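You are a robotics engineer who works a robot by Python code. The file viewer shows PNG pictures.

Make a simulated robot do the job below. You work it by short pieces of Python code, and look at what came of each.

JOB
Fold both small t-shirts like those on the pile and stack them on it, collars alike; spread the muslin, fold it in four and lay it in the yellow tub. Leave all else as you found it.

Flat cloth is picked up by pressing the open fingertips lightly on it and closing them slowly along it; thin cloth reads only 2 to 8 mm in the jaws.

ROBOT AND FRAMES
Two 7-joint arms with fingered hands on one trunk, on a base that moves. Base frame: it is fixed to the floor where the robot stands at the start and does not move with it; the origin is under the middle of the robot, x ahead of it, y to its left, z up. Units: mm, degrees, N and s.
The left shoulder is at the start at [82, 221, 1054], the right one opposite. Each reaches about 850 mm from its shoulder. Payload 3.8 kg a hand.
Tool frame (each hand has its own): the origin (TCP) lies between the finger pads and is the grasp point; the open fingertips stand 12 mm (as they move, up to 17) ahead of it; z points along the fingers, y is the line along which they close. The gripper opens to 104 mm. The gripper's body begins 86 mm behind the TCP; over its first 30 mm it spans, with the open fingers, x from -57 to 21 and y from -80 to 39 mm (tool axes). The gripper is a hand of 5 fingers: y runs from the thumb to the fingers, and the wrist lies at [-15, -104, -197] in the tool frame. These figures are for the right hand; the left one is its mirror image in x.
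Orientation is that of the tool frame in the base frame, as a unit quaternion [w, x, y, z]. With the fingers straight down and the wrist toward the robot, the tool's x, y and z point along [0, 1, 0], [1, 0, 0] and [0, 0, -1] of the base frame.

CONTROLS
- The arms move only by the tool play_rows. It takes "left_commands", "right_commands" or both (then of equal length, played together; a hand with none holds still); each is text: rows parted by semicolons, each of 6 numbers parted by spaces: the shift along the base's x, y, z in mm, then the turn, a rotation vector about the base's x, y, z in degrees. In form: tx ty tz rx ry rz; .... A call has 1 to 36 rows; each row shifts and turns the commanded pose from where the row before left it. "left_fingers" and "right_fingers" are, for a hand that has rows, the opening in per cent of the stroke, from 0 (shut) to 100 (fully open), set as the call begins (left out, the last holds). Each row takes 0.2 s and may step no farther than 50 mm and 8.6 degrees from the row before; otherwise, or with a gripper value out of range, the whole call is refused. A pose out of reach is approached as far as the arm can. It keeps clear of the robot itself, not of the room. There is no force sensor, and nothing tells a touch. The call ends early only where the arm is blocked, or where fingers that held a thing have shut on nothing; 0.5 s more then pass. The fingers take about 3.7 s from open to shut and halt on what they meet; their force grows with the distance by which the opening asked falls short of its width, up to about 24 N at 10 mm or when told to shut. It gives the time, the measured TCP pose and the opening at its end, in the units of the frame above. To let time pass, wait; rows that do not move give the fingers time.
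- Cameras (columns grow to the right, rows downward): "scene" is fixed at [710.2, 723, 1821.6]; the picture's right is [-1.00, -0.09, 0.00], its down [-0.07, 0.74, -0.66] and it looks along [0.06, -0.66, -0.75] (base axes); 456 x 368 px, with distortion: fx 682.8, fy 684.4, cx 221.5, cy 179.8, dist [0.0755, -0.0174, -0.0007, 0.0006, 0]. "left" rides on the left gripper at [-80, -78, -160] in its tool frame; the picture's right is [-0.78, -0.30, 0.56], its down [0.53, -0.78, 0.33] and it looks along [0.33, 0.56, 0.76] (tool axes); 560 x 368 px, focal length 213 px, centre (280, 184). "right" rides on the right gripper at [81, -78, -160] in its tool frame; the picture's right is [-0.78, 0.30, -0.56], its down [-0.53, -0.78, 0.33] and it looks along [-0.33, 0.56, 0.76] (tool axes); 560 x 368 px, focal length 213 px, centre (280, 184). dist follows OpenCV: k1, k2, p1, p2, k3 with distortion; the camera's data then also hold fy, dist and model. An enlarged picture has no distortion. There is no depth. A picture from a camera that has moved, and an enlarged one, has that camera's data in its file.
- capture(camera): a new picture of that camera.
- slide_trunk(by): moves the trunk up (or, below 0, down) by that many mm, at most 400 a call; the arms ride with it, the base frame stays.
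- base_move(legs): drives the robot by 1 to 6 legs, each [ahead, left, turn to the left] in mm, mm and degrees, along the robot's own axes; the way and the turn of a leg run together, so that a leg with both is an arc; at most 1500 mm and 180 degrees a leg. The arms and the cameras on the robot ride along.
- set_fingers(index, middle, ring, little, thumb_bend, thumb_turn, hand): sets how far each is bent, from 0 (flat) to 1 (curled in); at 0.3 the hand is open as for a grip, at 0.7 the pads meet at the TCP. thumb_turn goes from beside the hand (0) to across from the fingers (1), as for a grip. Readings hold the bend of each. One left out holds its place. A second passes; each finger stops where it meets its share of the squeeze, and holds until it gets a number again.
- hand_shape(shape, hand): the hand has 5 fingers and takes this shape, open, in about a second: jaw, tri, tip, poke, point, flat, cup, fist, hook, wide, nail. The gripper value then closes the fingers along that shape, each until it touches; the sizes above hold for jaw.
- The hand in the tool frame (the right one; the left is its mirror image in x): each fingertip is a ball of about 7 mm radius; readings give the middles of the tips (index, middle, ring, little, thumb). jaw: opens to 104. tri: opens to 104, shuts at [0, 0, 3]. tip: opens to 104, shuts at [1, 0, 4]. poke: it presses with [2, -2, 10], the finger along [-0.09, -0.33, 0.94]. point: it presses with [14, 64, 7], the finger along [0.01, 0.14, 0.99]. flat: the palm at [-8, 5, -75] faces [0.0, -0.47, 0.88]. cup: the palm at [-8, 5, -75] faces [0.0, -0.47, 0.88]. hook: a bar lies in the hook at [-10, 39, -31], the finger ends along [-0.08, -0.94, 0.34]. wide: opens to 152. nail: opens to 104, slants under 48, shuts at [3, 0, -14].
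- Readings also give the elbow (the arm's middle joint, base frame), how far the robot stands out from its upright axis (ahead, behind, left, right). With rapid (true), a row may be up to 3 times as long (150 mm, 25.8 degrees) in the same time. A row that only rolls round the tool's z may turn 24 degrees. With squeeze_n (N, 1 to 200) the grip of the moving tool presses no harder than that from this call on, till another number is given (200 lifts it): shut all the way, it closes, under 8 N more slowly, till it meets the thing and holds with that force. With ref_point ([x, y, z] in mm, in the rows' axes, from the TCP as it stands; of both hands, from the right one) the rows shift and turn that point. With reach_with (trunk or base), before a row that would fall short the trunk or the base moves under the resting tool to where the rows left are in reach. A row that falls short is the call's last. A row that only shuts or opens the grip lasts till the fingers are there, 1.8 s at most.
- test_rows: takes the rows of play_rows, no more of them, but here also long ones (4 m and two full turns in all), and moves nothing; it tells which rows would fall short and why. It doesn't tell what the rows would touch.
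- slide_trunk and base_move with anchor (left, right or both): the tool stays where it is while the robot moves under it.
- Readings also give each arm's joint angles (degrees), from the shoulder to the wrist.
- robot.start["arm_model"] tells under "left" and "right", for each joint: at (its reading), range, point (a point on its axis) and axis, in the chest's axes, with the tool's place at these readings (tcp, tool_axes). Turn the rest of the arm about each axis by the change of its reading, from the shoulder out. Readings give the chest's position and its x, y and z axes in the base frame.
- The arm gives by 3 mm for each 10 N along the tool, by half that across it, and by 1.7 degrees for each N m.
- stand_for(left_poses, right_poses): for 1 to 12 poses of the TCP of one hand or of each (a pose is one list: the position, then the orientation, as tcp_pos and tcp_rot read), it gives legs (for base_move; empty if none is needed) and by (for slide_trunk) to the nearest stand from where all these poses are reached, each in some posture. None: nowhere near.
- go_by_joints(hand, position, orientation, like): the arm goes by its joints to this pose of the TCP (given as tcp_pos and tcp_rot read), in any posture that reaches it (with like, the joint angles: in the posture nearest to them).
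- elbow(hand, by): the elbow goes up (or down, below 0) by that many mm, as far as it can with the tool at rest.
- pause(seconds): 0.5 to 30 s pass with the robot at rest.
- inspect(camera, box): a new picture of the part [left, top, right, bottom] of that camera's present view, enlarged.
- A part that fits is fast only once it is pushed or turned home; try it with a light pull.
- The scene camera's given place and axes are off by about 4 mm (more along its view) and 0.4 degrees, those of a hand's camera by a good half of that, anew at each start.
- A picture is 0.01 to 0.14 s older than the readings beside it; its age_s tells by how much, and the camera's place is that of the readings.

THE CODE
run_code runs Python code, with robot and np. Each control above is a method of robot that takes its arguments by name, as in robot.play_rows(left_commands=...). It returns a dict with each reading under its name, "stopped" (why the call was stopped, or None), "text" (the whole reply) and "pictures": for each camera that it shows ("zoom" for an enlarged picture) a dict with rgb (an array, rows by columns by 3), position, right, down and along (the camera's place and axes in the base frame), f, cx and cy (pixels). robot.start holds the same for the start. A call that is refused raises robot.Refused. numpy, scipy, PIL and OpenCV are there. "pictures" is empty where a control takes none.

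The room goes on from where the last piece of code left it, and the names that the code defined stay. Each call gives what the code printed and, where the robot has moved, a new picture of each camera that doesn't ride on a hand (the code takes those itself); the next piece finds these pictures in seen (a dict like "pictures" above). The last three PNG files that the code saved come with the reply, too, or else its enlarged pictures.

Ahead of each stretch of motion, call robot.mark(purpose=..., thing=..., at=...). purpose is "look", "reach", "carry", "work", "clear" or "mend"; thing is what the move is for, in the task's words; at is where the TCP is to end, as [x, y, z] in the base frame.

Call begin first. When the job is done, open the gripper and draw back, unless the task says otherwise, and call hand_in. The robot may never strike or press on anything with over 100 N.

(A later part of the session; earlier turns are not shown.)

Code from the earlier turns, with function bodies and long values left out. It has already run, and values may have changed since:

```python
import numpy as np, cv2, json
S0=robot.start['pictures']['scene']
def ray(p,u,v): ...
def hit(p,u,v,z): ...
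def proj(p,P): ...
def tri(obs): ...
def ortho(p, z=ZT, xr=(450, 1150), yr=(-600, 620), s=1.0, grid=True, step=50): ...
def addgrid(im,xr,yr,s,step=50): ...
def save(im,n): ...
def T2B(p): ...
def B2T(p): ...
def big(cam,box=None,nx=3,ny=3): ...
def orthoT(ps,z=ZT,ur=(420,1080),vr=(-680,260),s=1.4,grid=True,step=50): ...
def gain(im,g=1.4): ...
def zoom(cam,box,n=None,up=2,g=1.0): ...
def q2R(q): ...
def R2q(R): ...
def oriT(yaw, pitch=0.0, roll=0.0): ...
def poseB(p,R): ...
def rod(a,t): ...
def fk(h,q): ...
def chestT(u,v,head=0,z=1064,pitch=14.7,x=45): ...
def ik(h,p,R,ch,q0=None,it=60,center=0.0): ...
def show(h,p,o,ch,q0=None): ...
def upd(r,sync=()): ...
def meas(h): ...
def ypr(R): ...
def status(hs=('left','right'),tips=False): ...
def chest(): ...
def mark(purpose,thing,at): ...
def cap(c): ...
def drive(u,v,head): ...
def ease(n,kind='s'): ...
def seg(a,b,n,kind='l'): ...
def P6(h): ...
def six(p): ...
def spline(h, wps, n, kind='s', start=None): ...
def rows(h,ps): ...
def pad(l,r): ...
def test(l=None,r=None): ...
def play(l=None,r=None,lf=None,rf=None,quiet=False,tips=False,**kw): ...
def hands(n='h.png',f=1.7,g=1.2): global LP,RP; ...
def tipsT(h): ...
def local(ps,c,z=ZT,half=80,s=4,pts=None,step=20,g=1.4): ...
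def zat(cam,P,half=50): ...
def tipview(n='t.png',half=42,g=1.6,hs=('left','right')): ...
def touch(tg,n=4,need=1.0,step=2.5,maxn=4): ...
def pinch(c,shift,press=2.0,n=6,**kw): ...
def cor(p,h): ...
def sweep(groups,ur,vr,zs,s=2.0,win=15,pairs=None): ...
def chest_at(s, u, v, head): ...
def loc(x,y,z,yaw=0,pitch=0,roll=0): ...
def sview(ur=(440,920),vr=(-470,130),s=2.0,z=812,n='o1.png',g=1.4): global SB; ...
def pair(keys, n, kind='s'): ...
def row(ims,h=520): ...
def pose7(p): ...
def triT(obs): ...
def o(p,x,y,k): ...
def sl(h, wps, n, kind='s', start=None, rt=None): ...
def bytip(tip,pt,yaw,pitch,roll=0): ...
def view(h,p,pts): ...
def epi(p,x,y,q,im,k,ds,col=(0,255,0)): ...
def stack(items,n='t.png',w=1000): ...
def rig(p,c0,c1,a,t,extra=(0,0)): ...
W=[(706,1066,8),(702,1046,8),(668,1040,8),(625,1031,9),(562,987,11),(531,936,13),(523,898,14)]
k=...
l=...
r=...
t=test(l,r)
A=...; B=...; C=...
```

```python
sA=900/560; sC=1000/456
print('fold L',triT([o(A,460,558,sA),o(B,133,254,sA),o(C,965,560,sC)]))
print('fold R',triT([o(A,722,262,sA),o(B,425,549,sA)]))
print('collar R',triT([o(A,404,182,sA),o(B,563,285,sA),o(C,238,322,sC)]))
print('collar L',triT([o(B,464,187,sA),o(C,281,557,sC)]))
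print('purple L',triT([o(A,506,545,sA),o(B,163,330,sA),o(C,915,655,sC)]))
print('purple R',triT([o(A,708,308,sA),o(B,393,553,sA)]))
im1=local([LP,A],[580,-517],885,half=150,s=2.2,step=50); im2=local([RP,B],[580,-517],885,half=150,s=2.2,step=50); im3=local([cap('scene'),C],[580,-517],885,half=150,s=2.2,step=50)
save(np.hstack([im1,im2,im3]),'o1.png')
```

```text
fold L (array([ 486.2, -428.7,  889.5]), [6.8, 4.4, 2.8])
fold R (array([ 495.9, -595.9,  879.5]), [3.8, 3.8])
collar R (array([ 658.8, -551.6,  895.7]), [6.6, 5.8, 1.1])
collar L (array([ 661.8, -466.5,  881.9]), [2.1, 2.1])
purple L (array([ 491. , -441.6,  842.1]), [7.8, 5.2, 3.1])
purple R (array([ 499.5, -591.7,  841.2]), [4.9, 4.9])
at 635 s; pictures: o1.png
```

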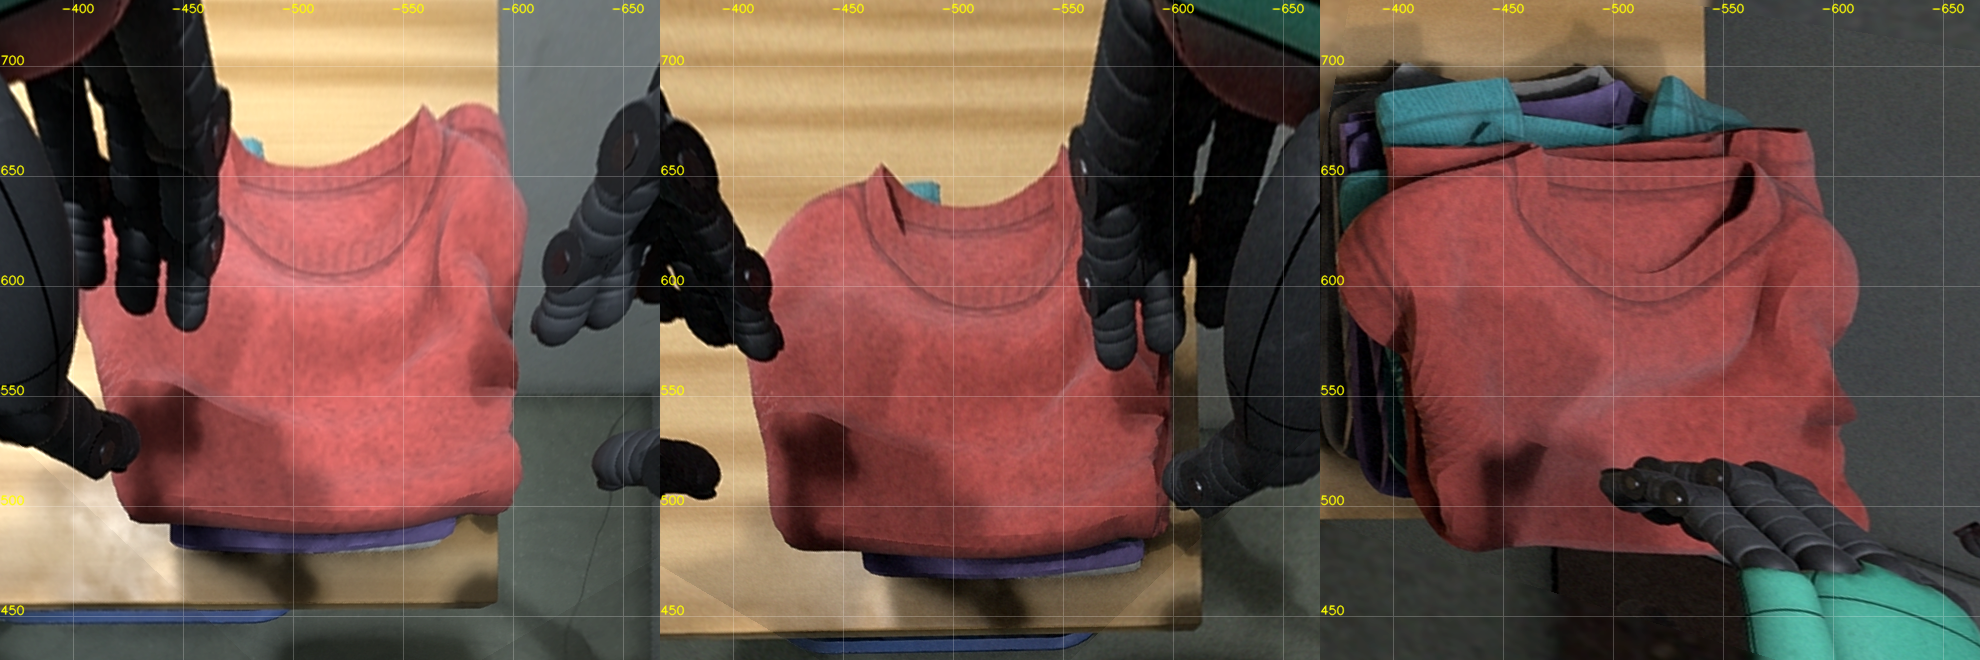

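```python
l=spline('left',[(545,-400,965,-50,14,-3),(585,-362,925,-80,26,0),(592,-364,890,-88,30,0)],14)
t=test(l+[six((592,-425,880,-88,30,0))],None)
if t['text'].startswith('every'):
    mark('reach','red t-shirt: bulge at its left shoulder',[592,-425,880])
    play(l,None,lf=8)
    hands('h.png')
    A=zat('left',[600,-430,865],70); C=zat('scene',[600,-430,865],40); stack([(A,1.6),(C,1.8)],'t1.png',900)
    print(tipsT('left').round())
```

```text
left 15 max step 61.8 mm 6.2 deg
every row is in reach
left fingertips at the last pose, as now bent (base frame): [[686.0, -270.0, 888.0], [702.0, -264.0, 888.0], [717.0, -258.0, 891.0], [730.0, -249.0, 903.0], [679.0, -229.0, 865.0]]
t 638.0 stopped None base [ 140. -515.] -0.6 chest [ 132. -514. 1206.] [-278.0, 179.0]
  left [ 592.2 -362.3  889.8] [-87.8  30.1   0.1] dev [ 0.2  1.7 -0.2] w 8.4 q [ 48.  60. -60.  89. 138. -59. -91.] elb [ 302.  -56. 1089.]
[[ 587. -375.  892.]
 [ 604. -373.  891.]
 [ 619. -372.  895.]
 [ 636. -366.  907.]
 [ 592. -353.  881.]]
at 638 s; pictures: scene, h.png, t1.png
```

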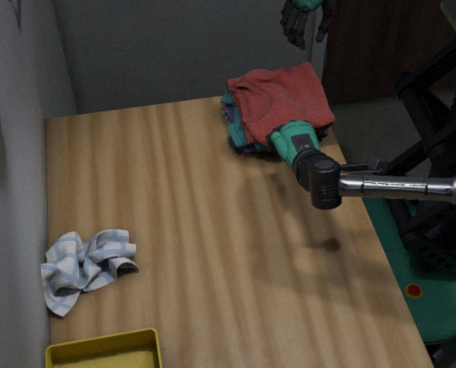

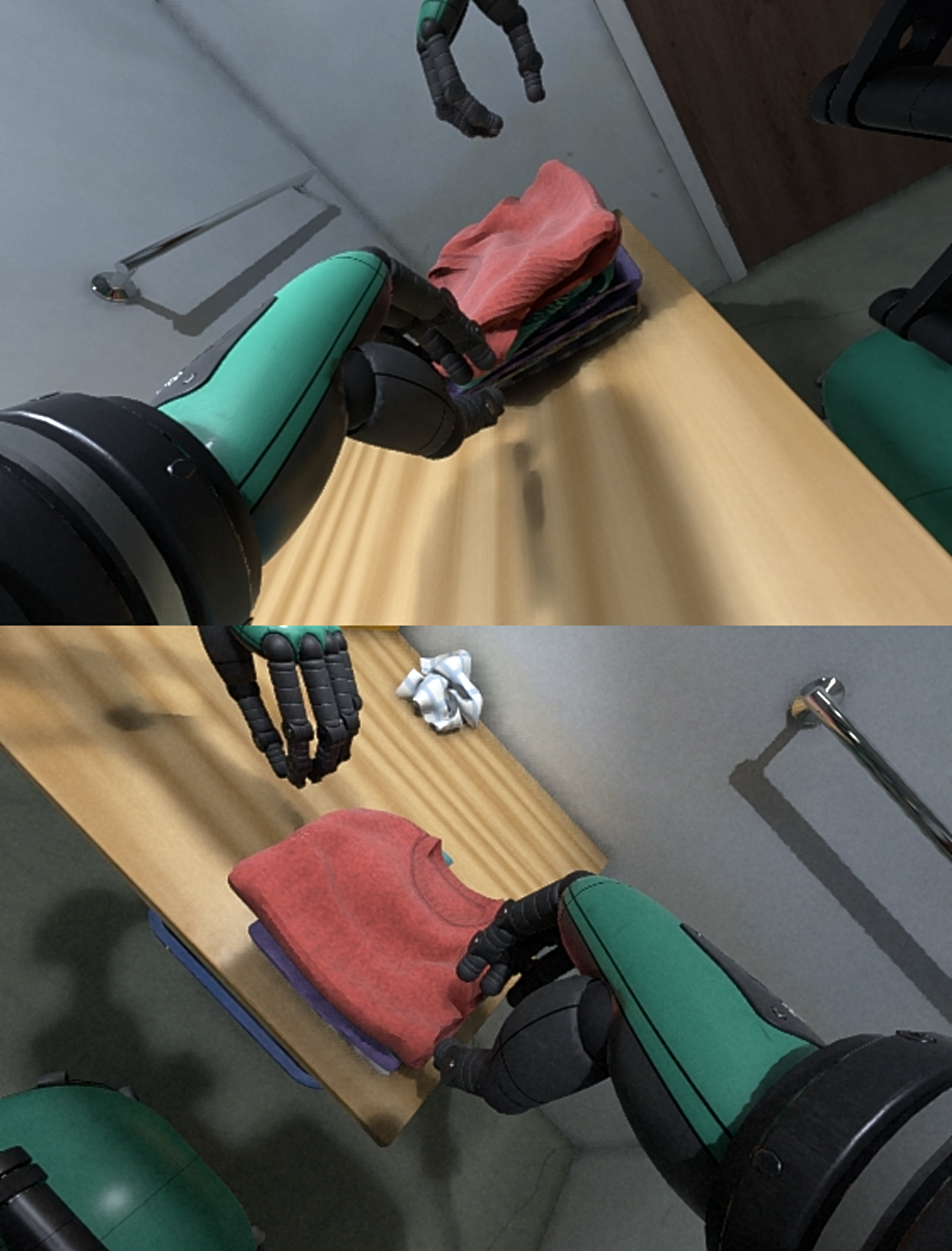

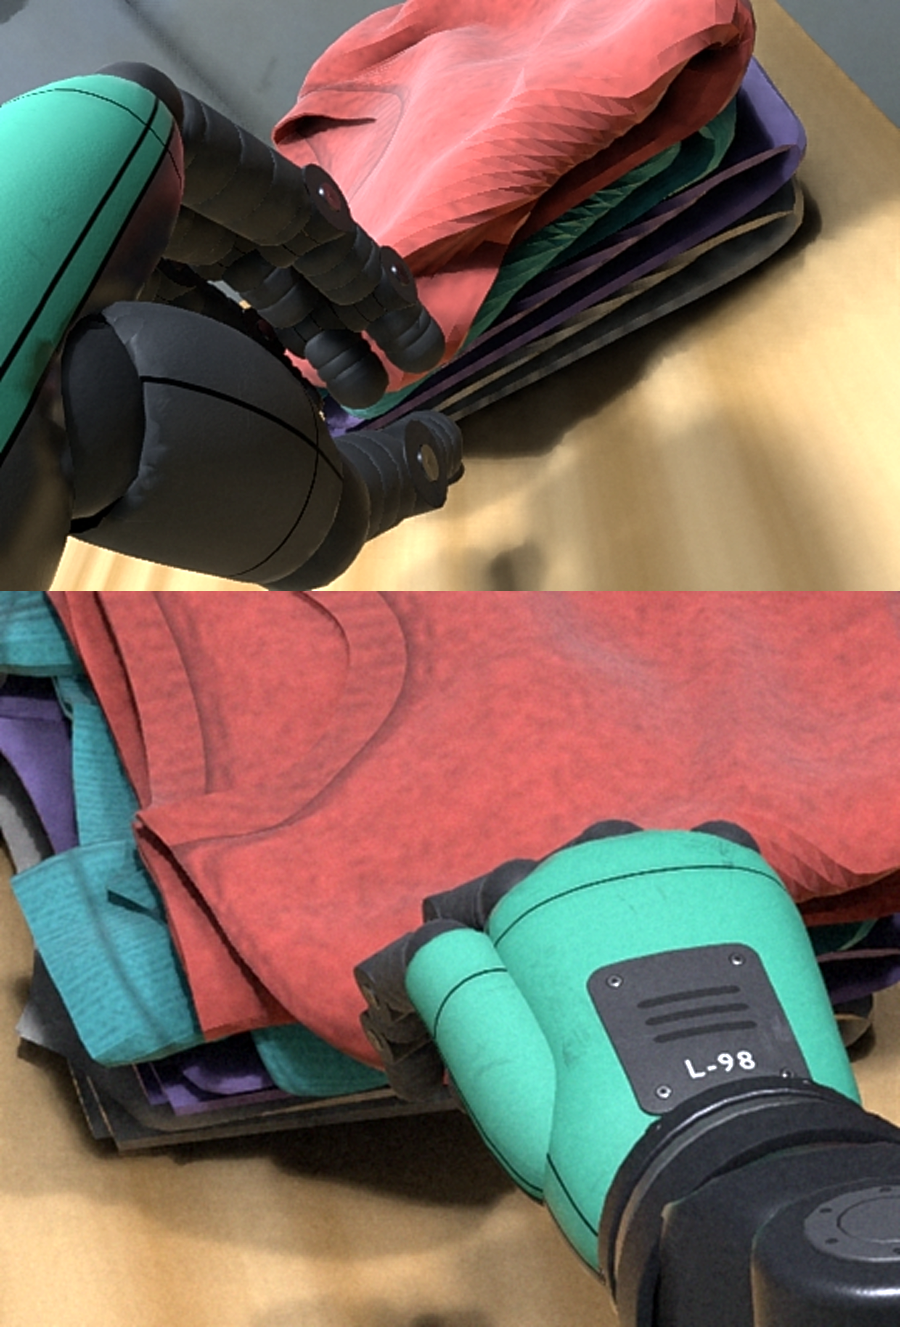

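```python
cs=B2T(S0['position']); print(cs)
def sray(u,v,z): 
    p=np.array([u,v,z],float); return [cs+(p-cs)*(cs[2]-zz)/(cs[2]-z) for zz in range(840,901,10)]
im=gain(cv2.resize(A['rgb'],(1120,736),interpolation=cv2.INTER_CUBIC),1.6)
for (u,v),col in (((600,-377),(255,255,0)),((573,-402),(0,255,0))):
    for zz,P in zip(range(840,901,10),sray(u,v-4,885)):
        uv,_=proj(A,T2B(P+[3,0,3])); x,y=(uv*2).astype(int)
        cv2.circle(im,(x,y),3,col,-1); cv2.putText(im,'%d v%d'%(zz,P[1]),(x+6,y),0,0.45,col,1)
save(im,'t1.png')
```

```text
[ 880.22583761  502.31017787 1821.6       ]
at 638 s; pictures: t1.png
```

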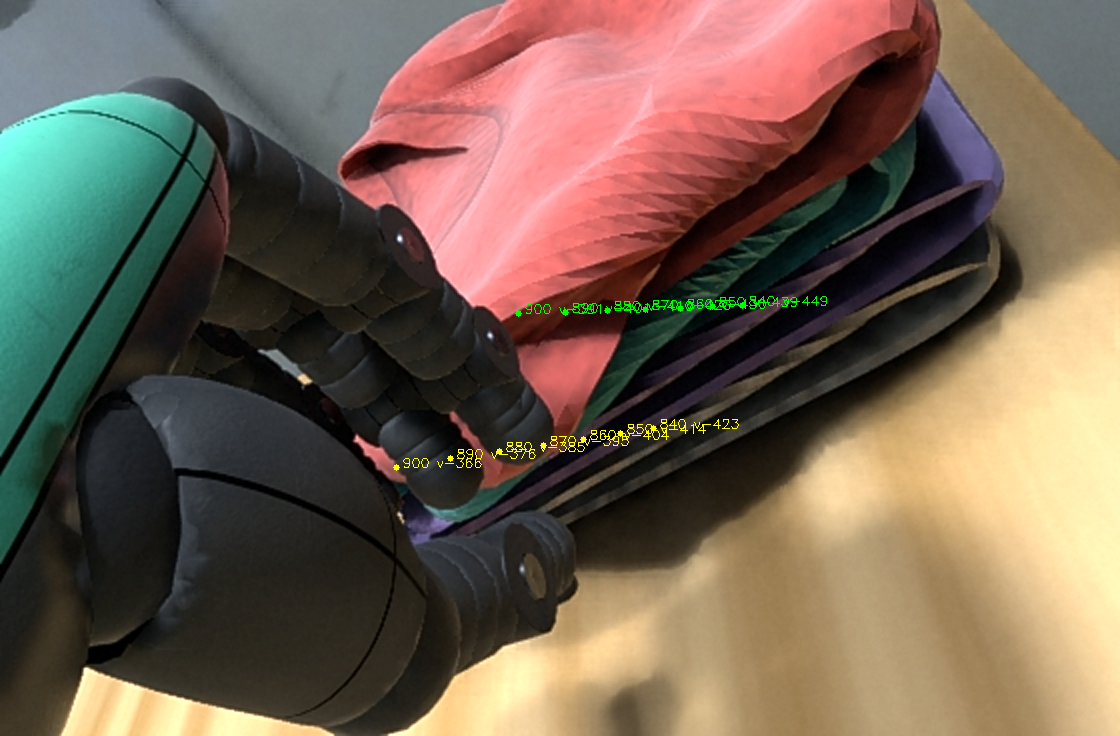

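```python
l=spline('left',[(591,-366,868,-86,36,0),(591,-392,868,-86,38,0),(591,-416,872,-86,38,0)],10)
t=test(l,None)
if t['text'].startswith('every'):
    mark('work','red t-shirt: tuck the shoulder in',[591,-416,872])
    play(l,None)
    A=zat('left',[600,-440,875],70); B=zat('right',[590,-490,885],95); stack([(A,1.6),(B,1.6)],'t1.png',900)
```

```text
left 10 max step 12.5 mm 1.7 deg
every row is in reach
left fingertips at the last pose, as now bent (base frame): [[680.0, -251.0, 875.0], [695.0, -245.0, 875.0], [710.0, -238.0, 879.0], [723.0, -227.0, 890.0], [679.0, -231.0, 862.0]]
t 640.2 stopped None base [ 140. -515.] -0.6 chest [ 132. -514. 1206.] [-278.0, 179.0]
  left [ 590.7 -414.4  872. ] [-85.9  37.8  -0.2] dev [-0.3  1.6  0. ] w 8.4 q [ 43.  54. -60.  88. 144. -54. -97.] elb [ 307.  -74. 1060.]
at 640 s; pictures: scene, t1.png
```

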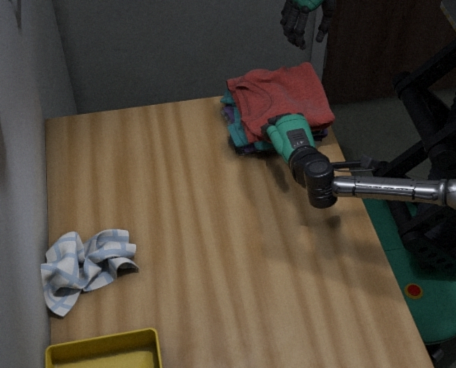

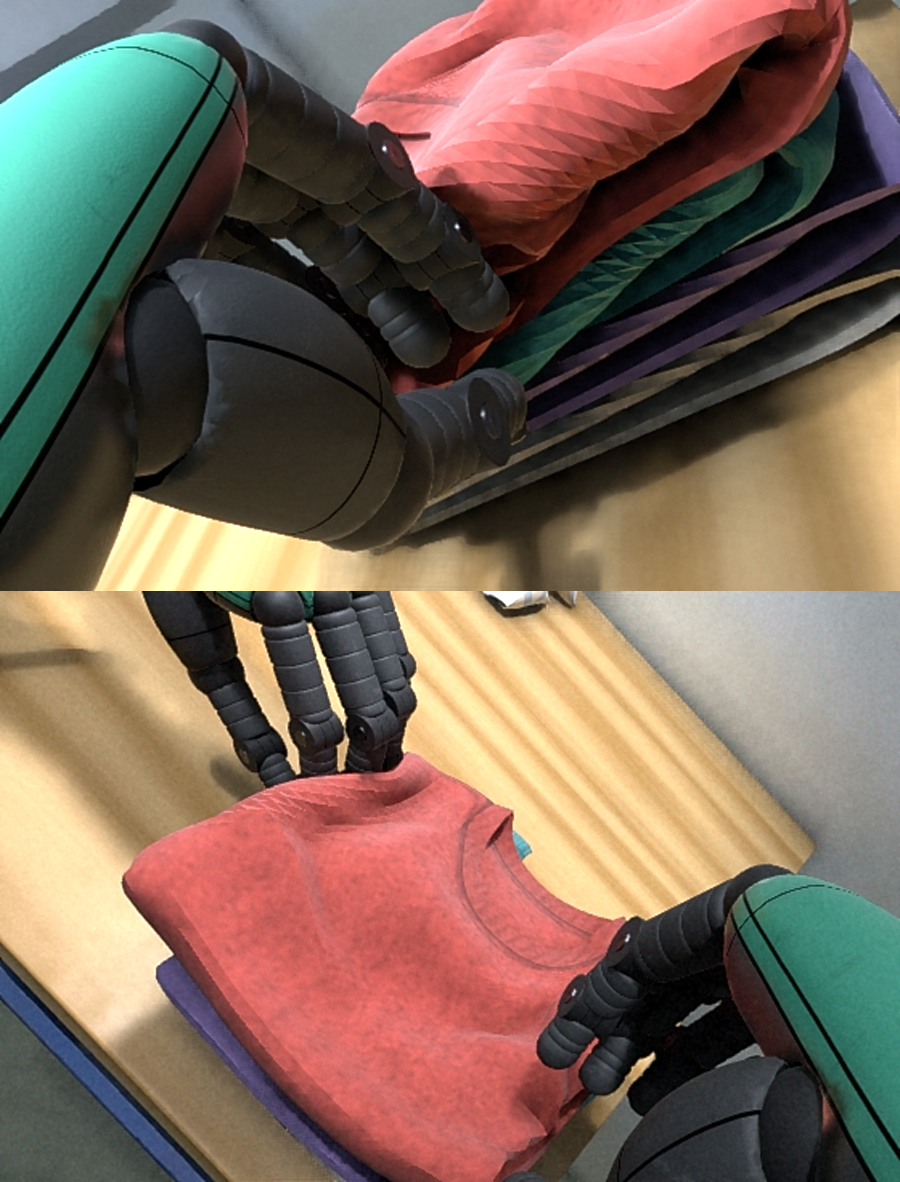

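```python
mark('clear','red t-shirt on the pile',[640,-330,950])
l=spline('left',[(591,-375,872,-86,36,0),(610,-345,905,-75,26,0),(650,-335,950,-55,12,0)],12)
t=test(l,None)
if t['text'].startswith('every'):
    play(l,None)
    hands('h.png')
    A=zat('left',[590,-480,875],70); B=zat('right',[590,-490,885],95); stack([(A,1.6),(B,1.6)],'t1.png',900)
    C=zat('scene',[590,-517,880],55); stack([(C,1.8)],'t2.png',1000)
```

```text
left 12 max step 18.1 mm 5.8 deg
every row is in reach
left fingertips at the last pose, as now bent (base frame): [[721.0, -156.0, 948.0], [732.0, -143.0, 948.0], [742.0, -131.0, 952.0], [752.0, -118.0, 964.0], [707.0, -137.0, 944.0]]
t 643.8 stopped None base [ 140. -515.] -0.6 chest [ 132. -514. 1205.] [-278.0, 179.0]
  left [ 649.7 -334.1  948.8] [-55.1  12.3   0. ] dev [-0.3  0.9 -1.2] w 8.4 q [ 67.  68. -70. 106. 100. -40. -29.] elb [ 301.  -34. 1147.]
at 644 s; pictures: scene, h.png, t1.png, t2.png
```

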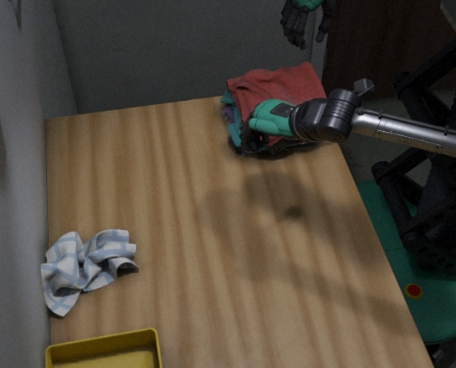

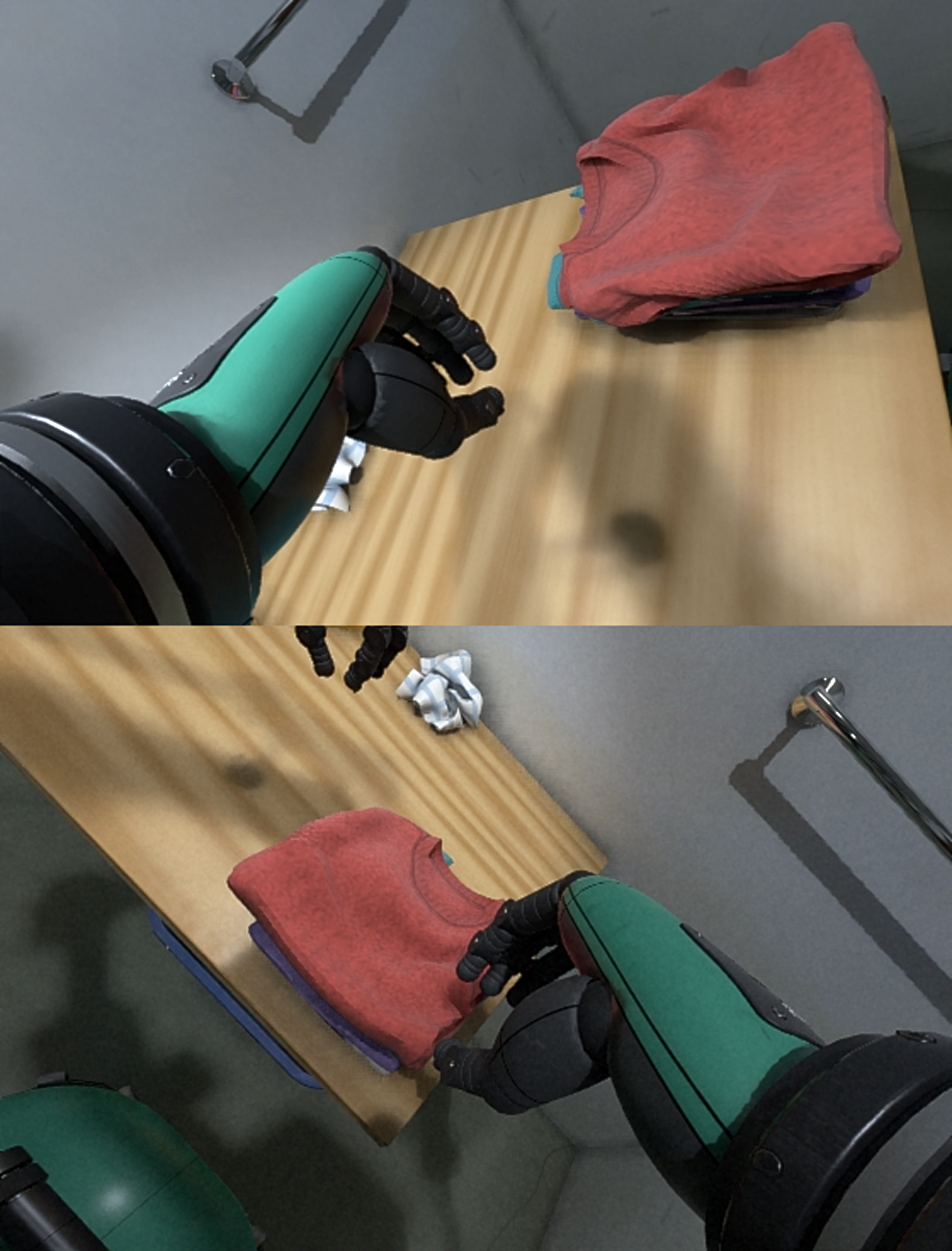

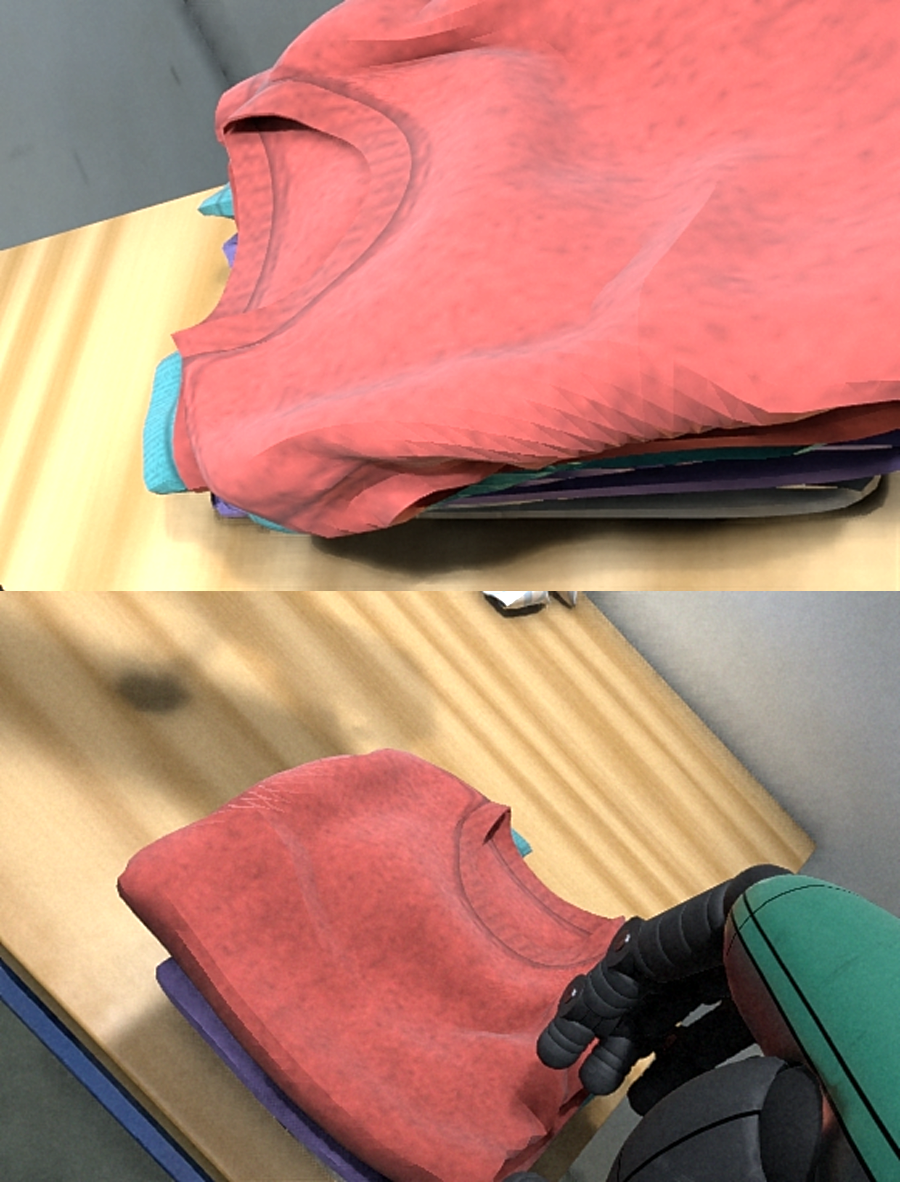

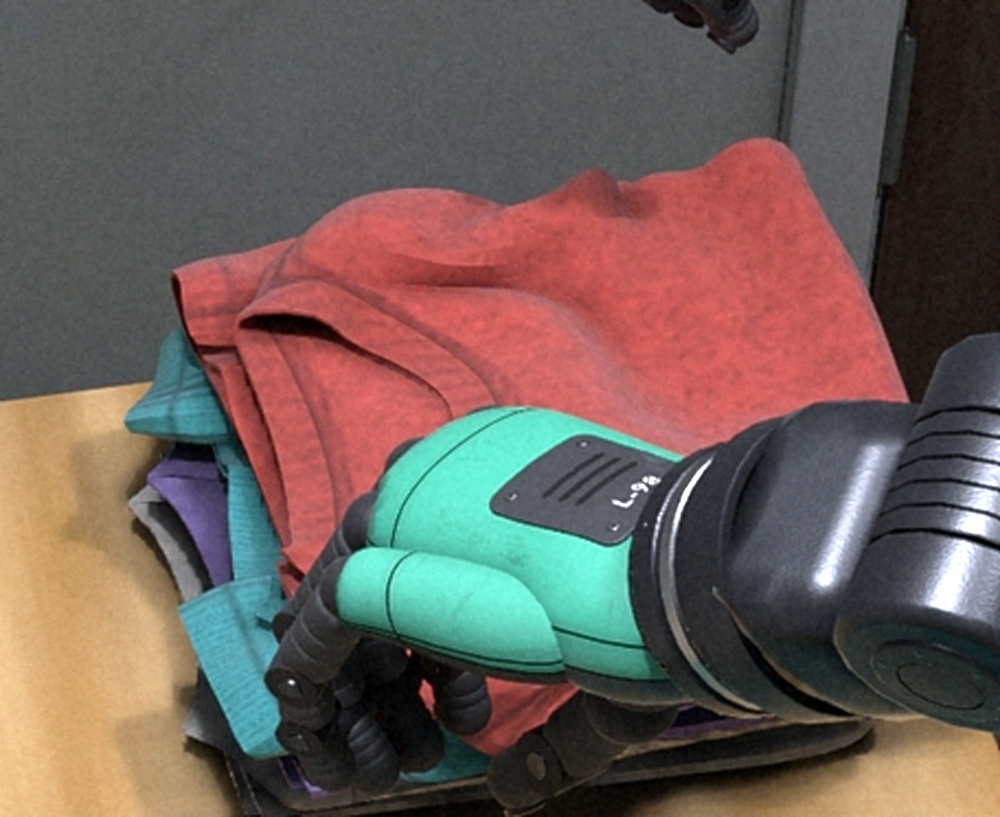

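```python
MS=big('scene',[36,222,144,322],2,2)
print(type(MS), len(MS) if isinstance(MS,list) else None)
C=zat('scene',[975,-215,825],46); stack([(C,1.25)],'t1.png',1300)
save(addgrid(gain(orthoT(MS,820,(860,1090),(-335,-95),5,False),1.25),(860,1090),(-335,-95),5,20),'o1.png')
B=zat('right',[975,-215,825],32); stack([(B,1.0)],'t2.png',1100)
```

```text
<class 'list'> 4
at 644 s; pictures: t1.png, o1.png, t2.png
```

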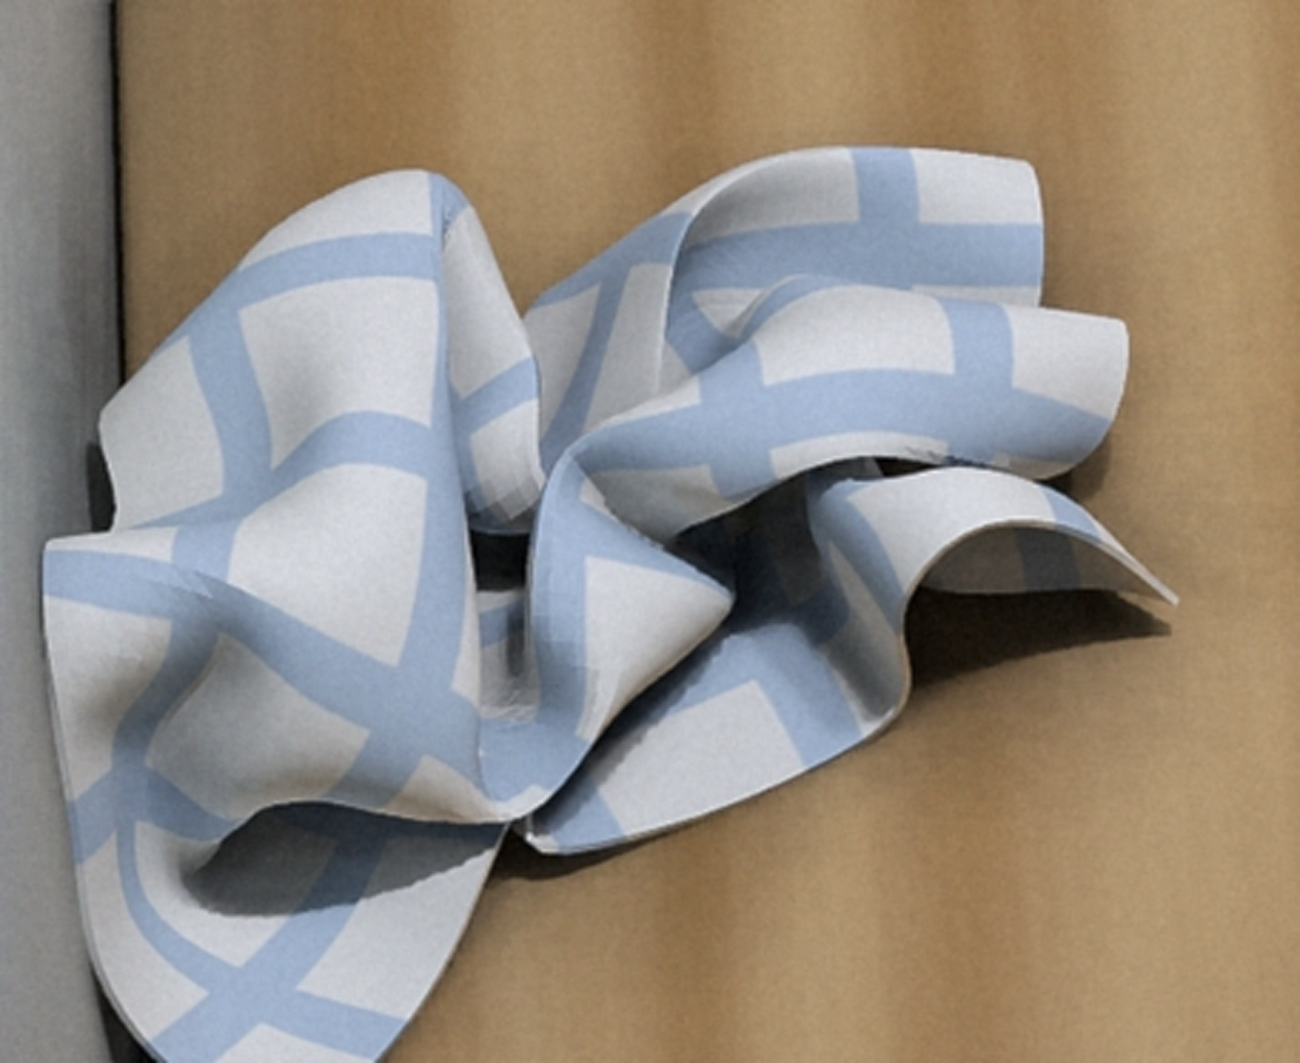

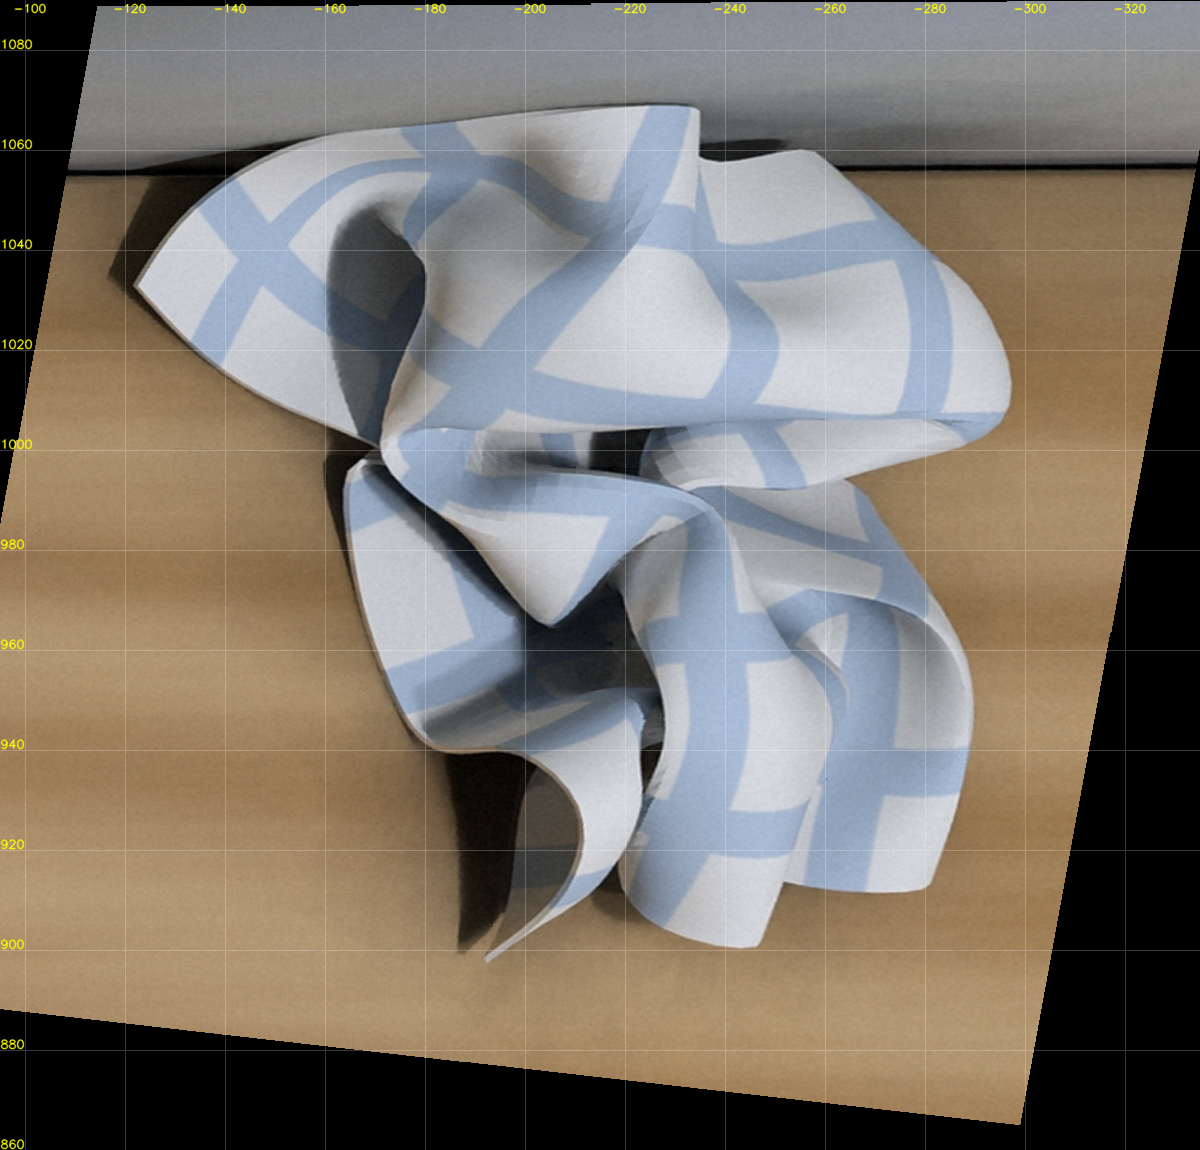

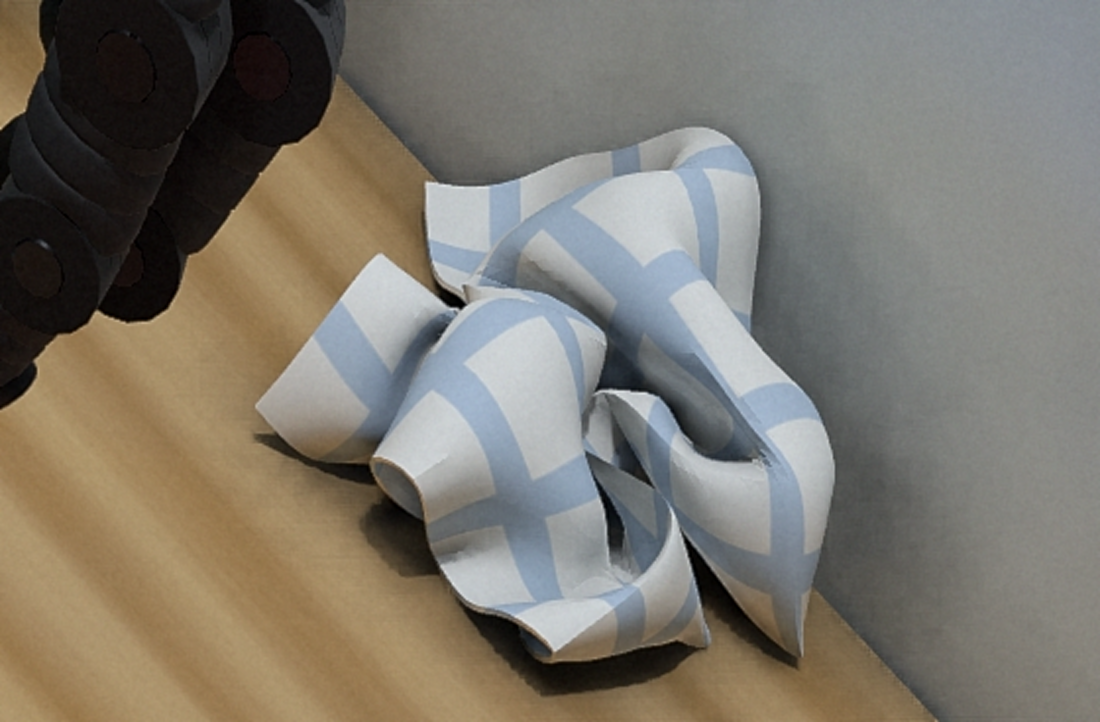

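```python
mark('reach','muslin: its two near corners',[905,-240,825])
res=robot.base_move(legs=[drive(226,-225,0)]); upd(res,('left','right')); status()
res=robot.slide_trunk(by=-50); upd(res,('left','right')); status()
hands('h.png')
l=spline('left',[(790,-110,915,-45,8,0),(840,-160,890,-40,12,-3)],12)
r=spline('right',[(740,-300,925,25,8,3),(850,-310,890,30,12,3)],12)
t=test(l+[six((905,-190,830,-40,12,0))],r+[six((950,-290,815,30,12,0))])
```

```text
t 646.0 stopped None base [ 221. -229.] 0.1 chest [ 216. -228. 1205.] [-277.0, 179.0]
  left [731.9 -42.7 949.7] [-54.4  12.2   0.1] dev [0. 0. 0.] w 8.4 q [ 67.  68. -70. 106. 100. -40. -29.] elb [ 381.  255. 1147.]
  right [ 589.8 -294.1  956.4] [22.4  4.3  6.2] dev [0. 0. 0.] w 31.6 q [ 24.  42. -36. 143.  31. -85.  40.] elb [ 355. -630.  994.]
t 647.2 stopped None base [ 221. -230.] 0.1 chest [ 231. -227. 1154.] [-227.0, 229.0]
  left [732.1 -41.1 900.8] [-54.5  12.3   0.1] dev [0. 0. 0.] w 8.4 q [ 42.  63. -38. 109.  88. -52. -26.] elb [ 375.  246. 1039.]
  right [ 591.7 -292.5  896.5] [22.4  2.9  7. ] dev [0. 0. 0.] w 31.6 q [ 22.  39. -33. 144.  29. -87.  38.] elb [ 354. -620.  926.]
left 13 max step 93.4 mm 3.0 deg
right 13 max step 126.6 mm 3.0 deg
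every row is in reach
left fingertips at the last pose, as now bent (base frame): [[931.0, 54.0, 827.0], [938.0, 69.0, 827.0], [945.0, 84.0, 831.0], [951.0, 99.0, 843.0], [913.0, 68.0, 823.0]]
right fingertips at the last pose, as now bent (base frame): [[1004.0, 0.0, 814.0], [1017.0, -11.0, 814.0], [1029.0, -23.0, 818.0], [1039.0, -34.0, 831.0], [977.0, -36.0, 806.0]]
at 647 s; pictures: scene, h.png
```

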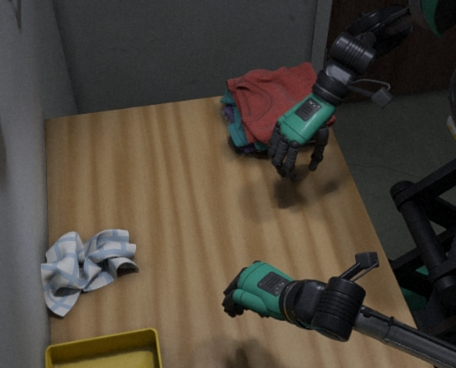

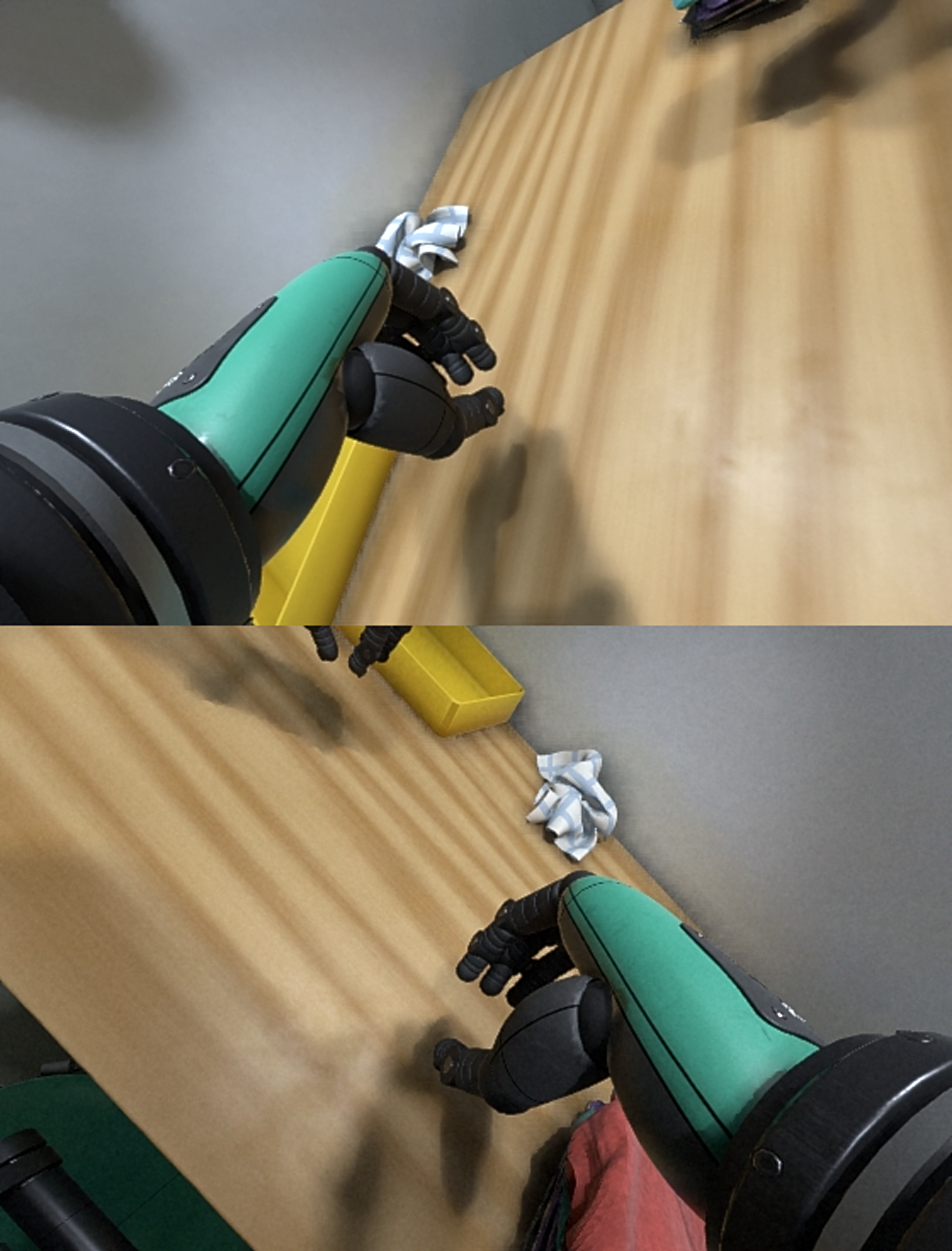

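```python
res=robot.elbow(hand='right',by=80); upd(res,('right',)); status(['right'])
l=spline('left',[(790,-95,905,-45,8,0),(845,-135,885,-40,8,-3)],12)
r=spline('right',[(740,-315,925,30,6,3),(868,-335,880,42,8,3)],12)
t=test(l,r)
if t['text'].startswith('every'):
    play(l,r,lf=30,rf=30)
    hands('h.png')
    A=zat('left',[940,-235,825],55); B=zat('right',[950,-250,825],55); stack([(A,1.0),(B,1.0)],'t1.png',1100)
```

```text
t 648.3 stopped None base [ 221. -230.] 0.1 chest [ 231. -227. 1155.] [-227.0, 229.0]
  right [ 591.6 -292.1  894.9] [22.3  2.6  6.6] dev [0. 0. 0.] w 31.6 q [ 41.  53. -50. 144.  36. -78.  53.] elb [ 392. -669.  999.]
left 12 max step 15.3 mm 1.9 deg
right 12 max step 29.1 mm 2.4 deg
every row is in reach
left fingertips at the last pose, as now bent (base frame): [[858.0, 90.0, 882.0], [865.0, 106.0, 881.0], [872.0, 120.0, 884.0], [880.0, 135.0, 895.0], [840.0, 105.0, 879.0]]
right fingertips at the last pose, as now bent (base frame): [[933.0, -64.0, 880.0], [948.0, -72.0, 879.0], [962.0, -81.0, 882.0], [976.0, -89.0, 893.0], [914.0, -106.0, 874.0]]
t 651.7 stopped None base [ 221. -230.] 0.1 chest [ 232. -227. 1154.] [-227.0, 229.0]
  left [ 845.9 -134.5  884.1] [-40.    8.1  -3.1] dev [ 0.9  0.5 -0.9] w 31.6 q [ 60.  34. -48.  85.  63. -58.  -5.] elb [ 485.  137. 1006.]
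  right [ 868.3 -335.   880. ] [42.   7.9  3. ] dev [0.3 0.  0. ] w 31.6 q [ 62.  32. -48.  76.  68. -58. -14.] elb [ 494. -583. 1014.]
at 652 s; pictures: scene, h.png, t1.png
```

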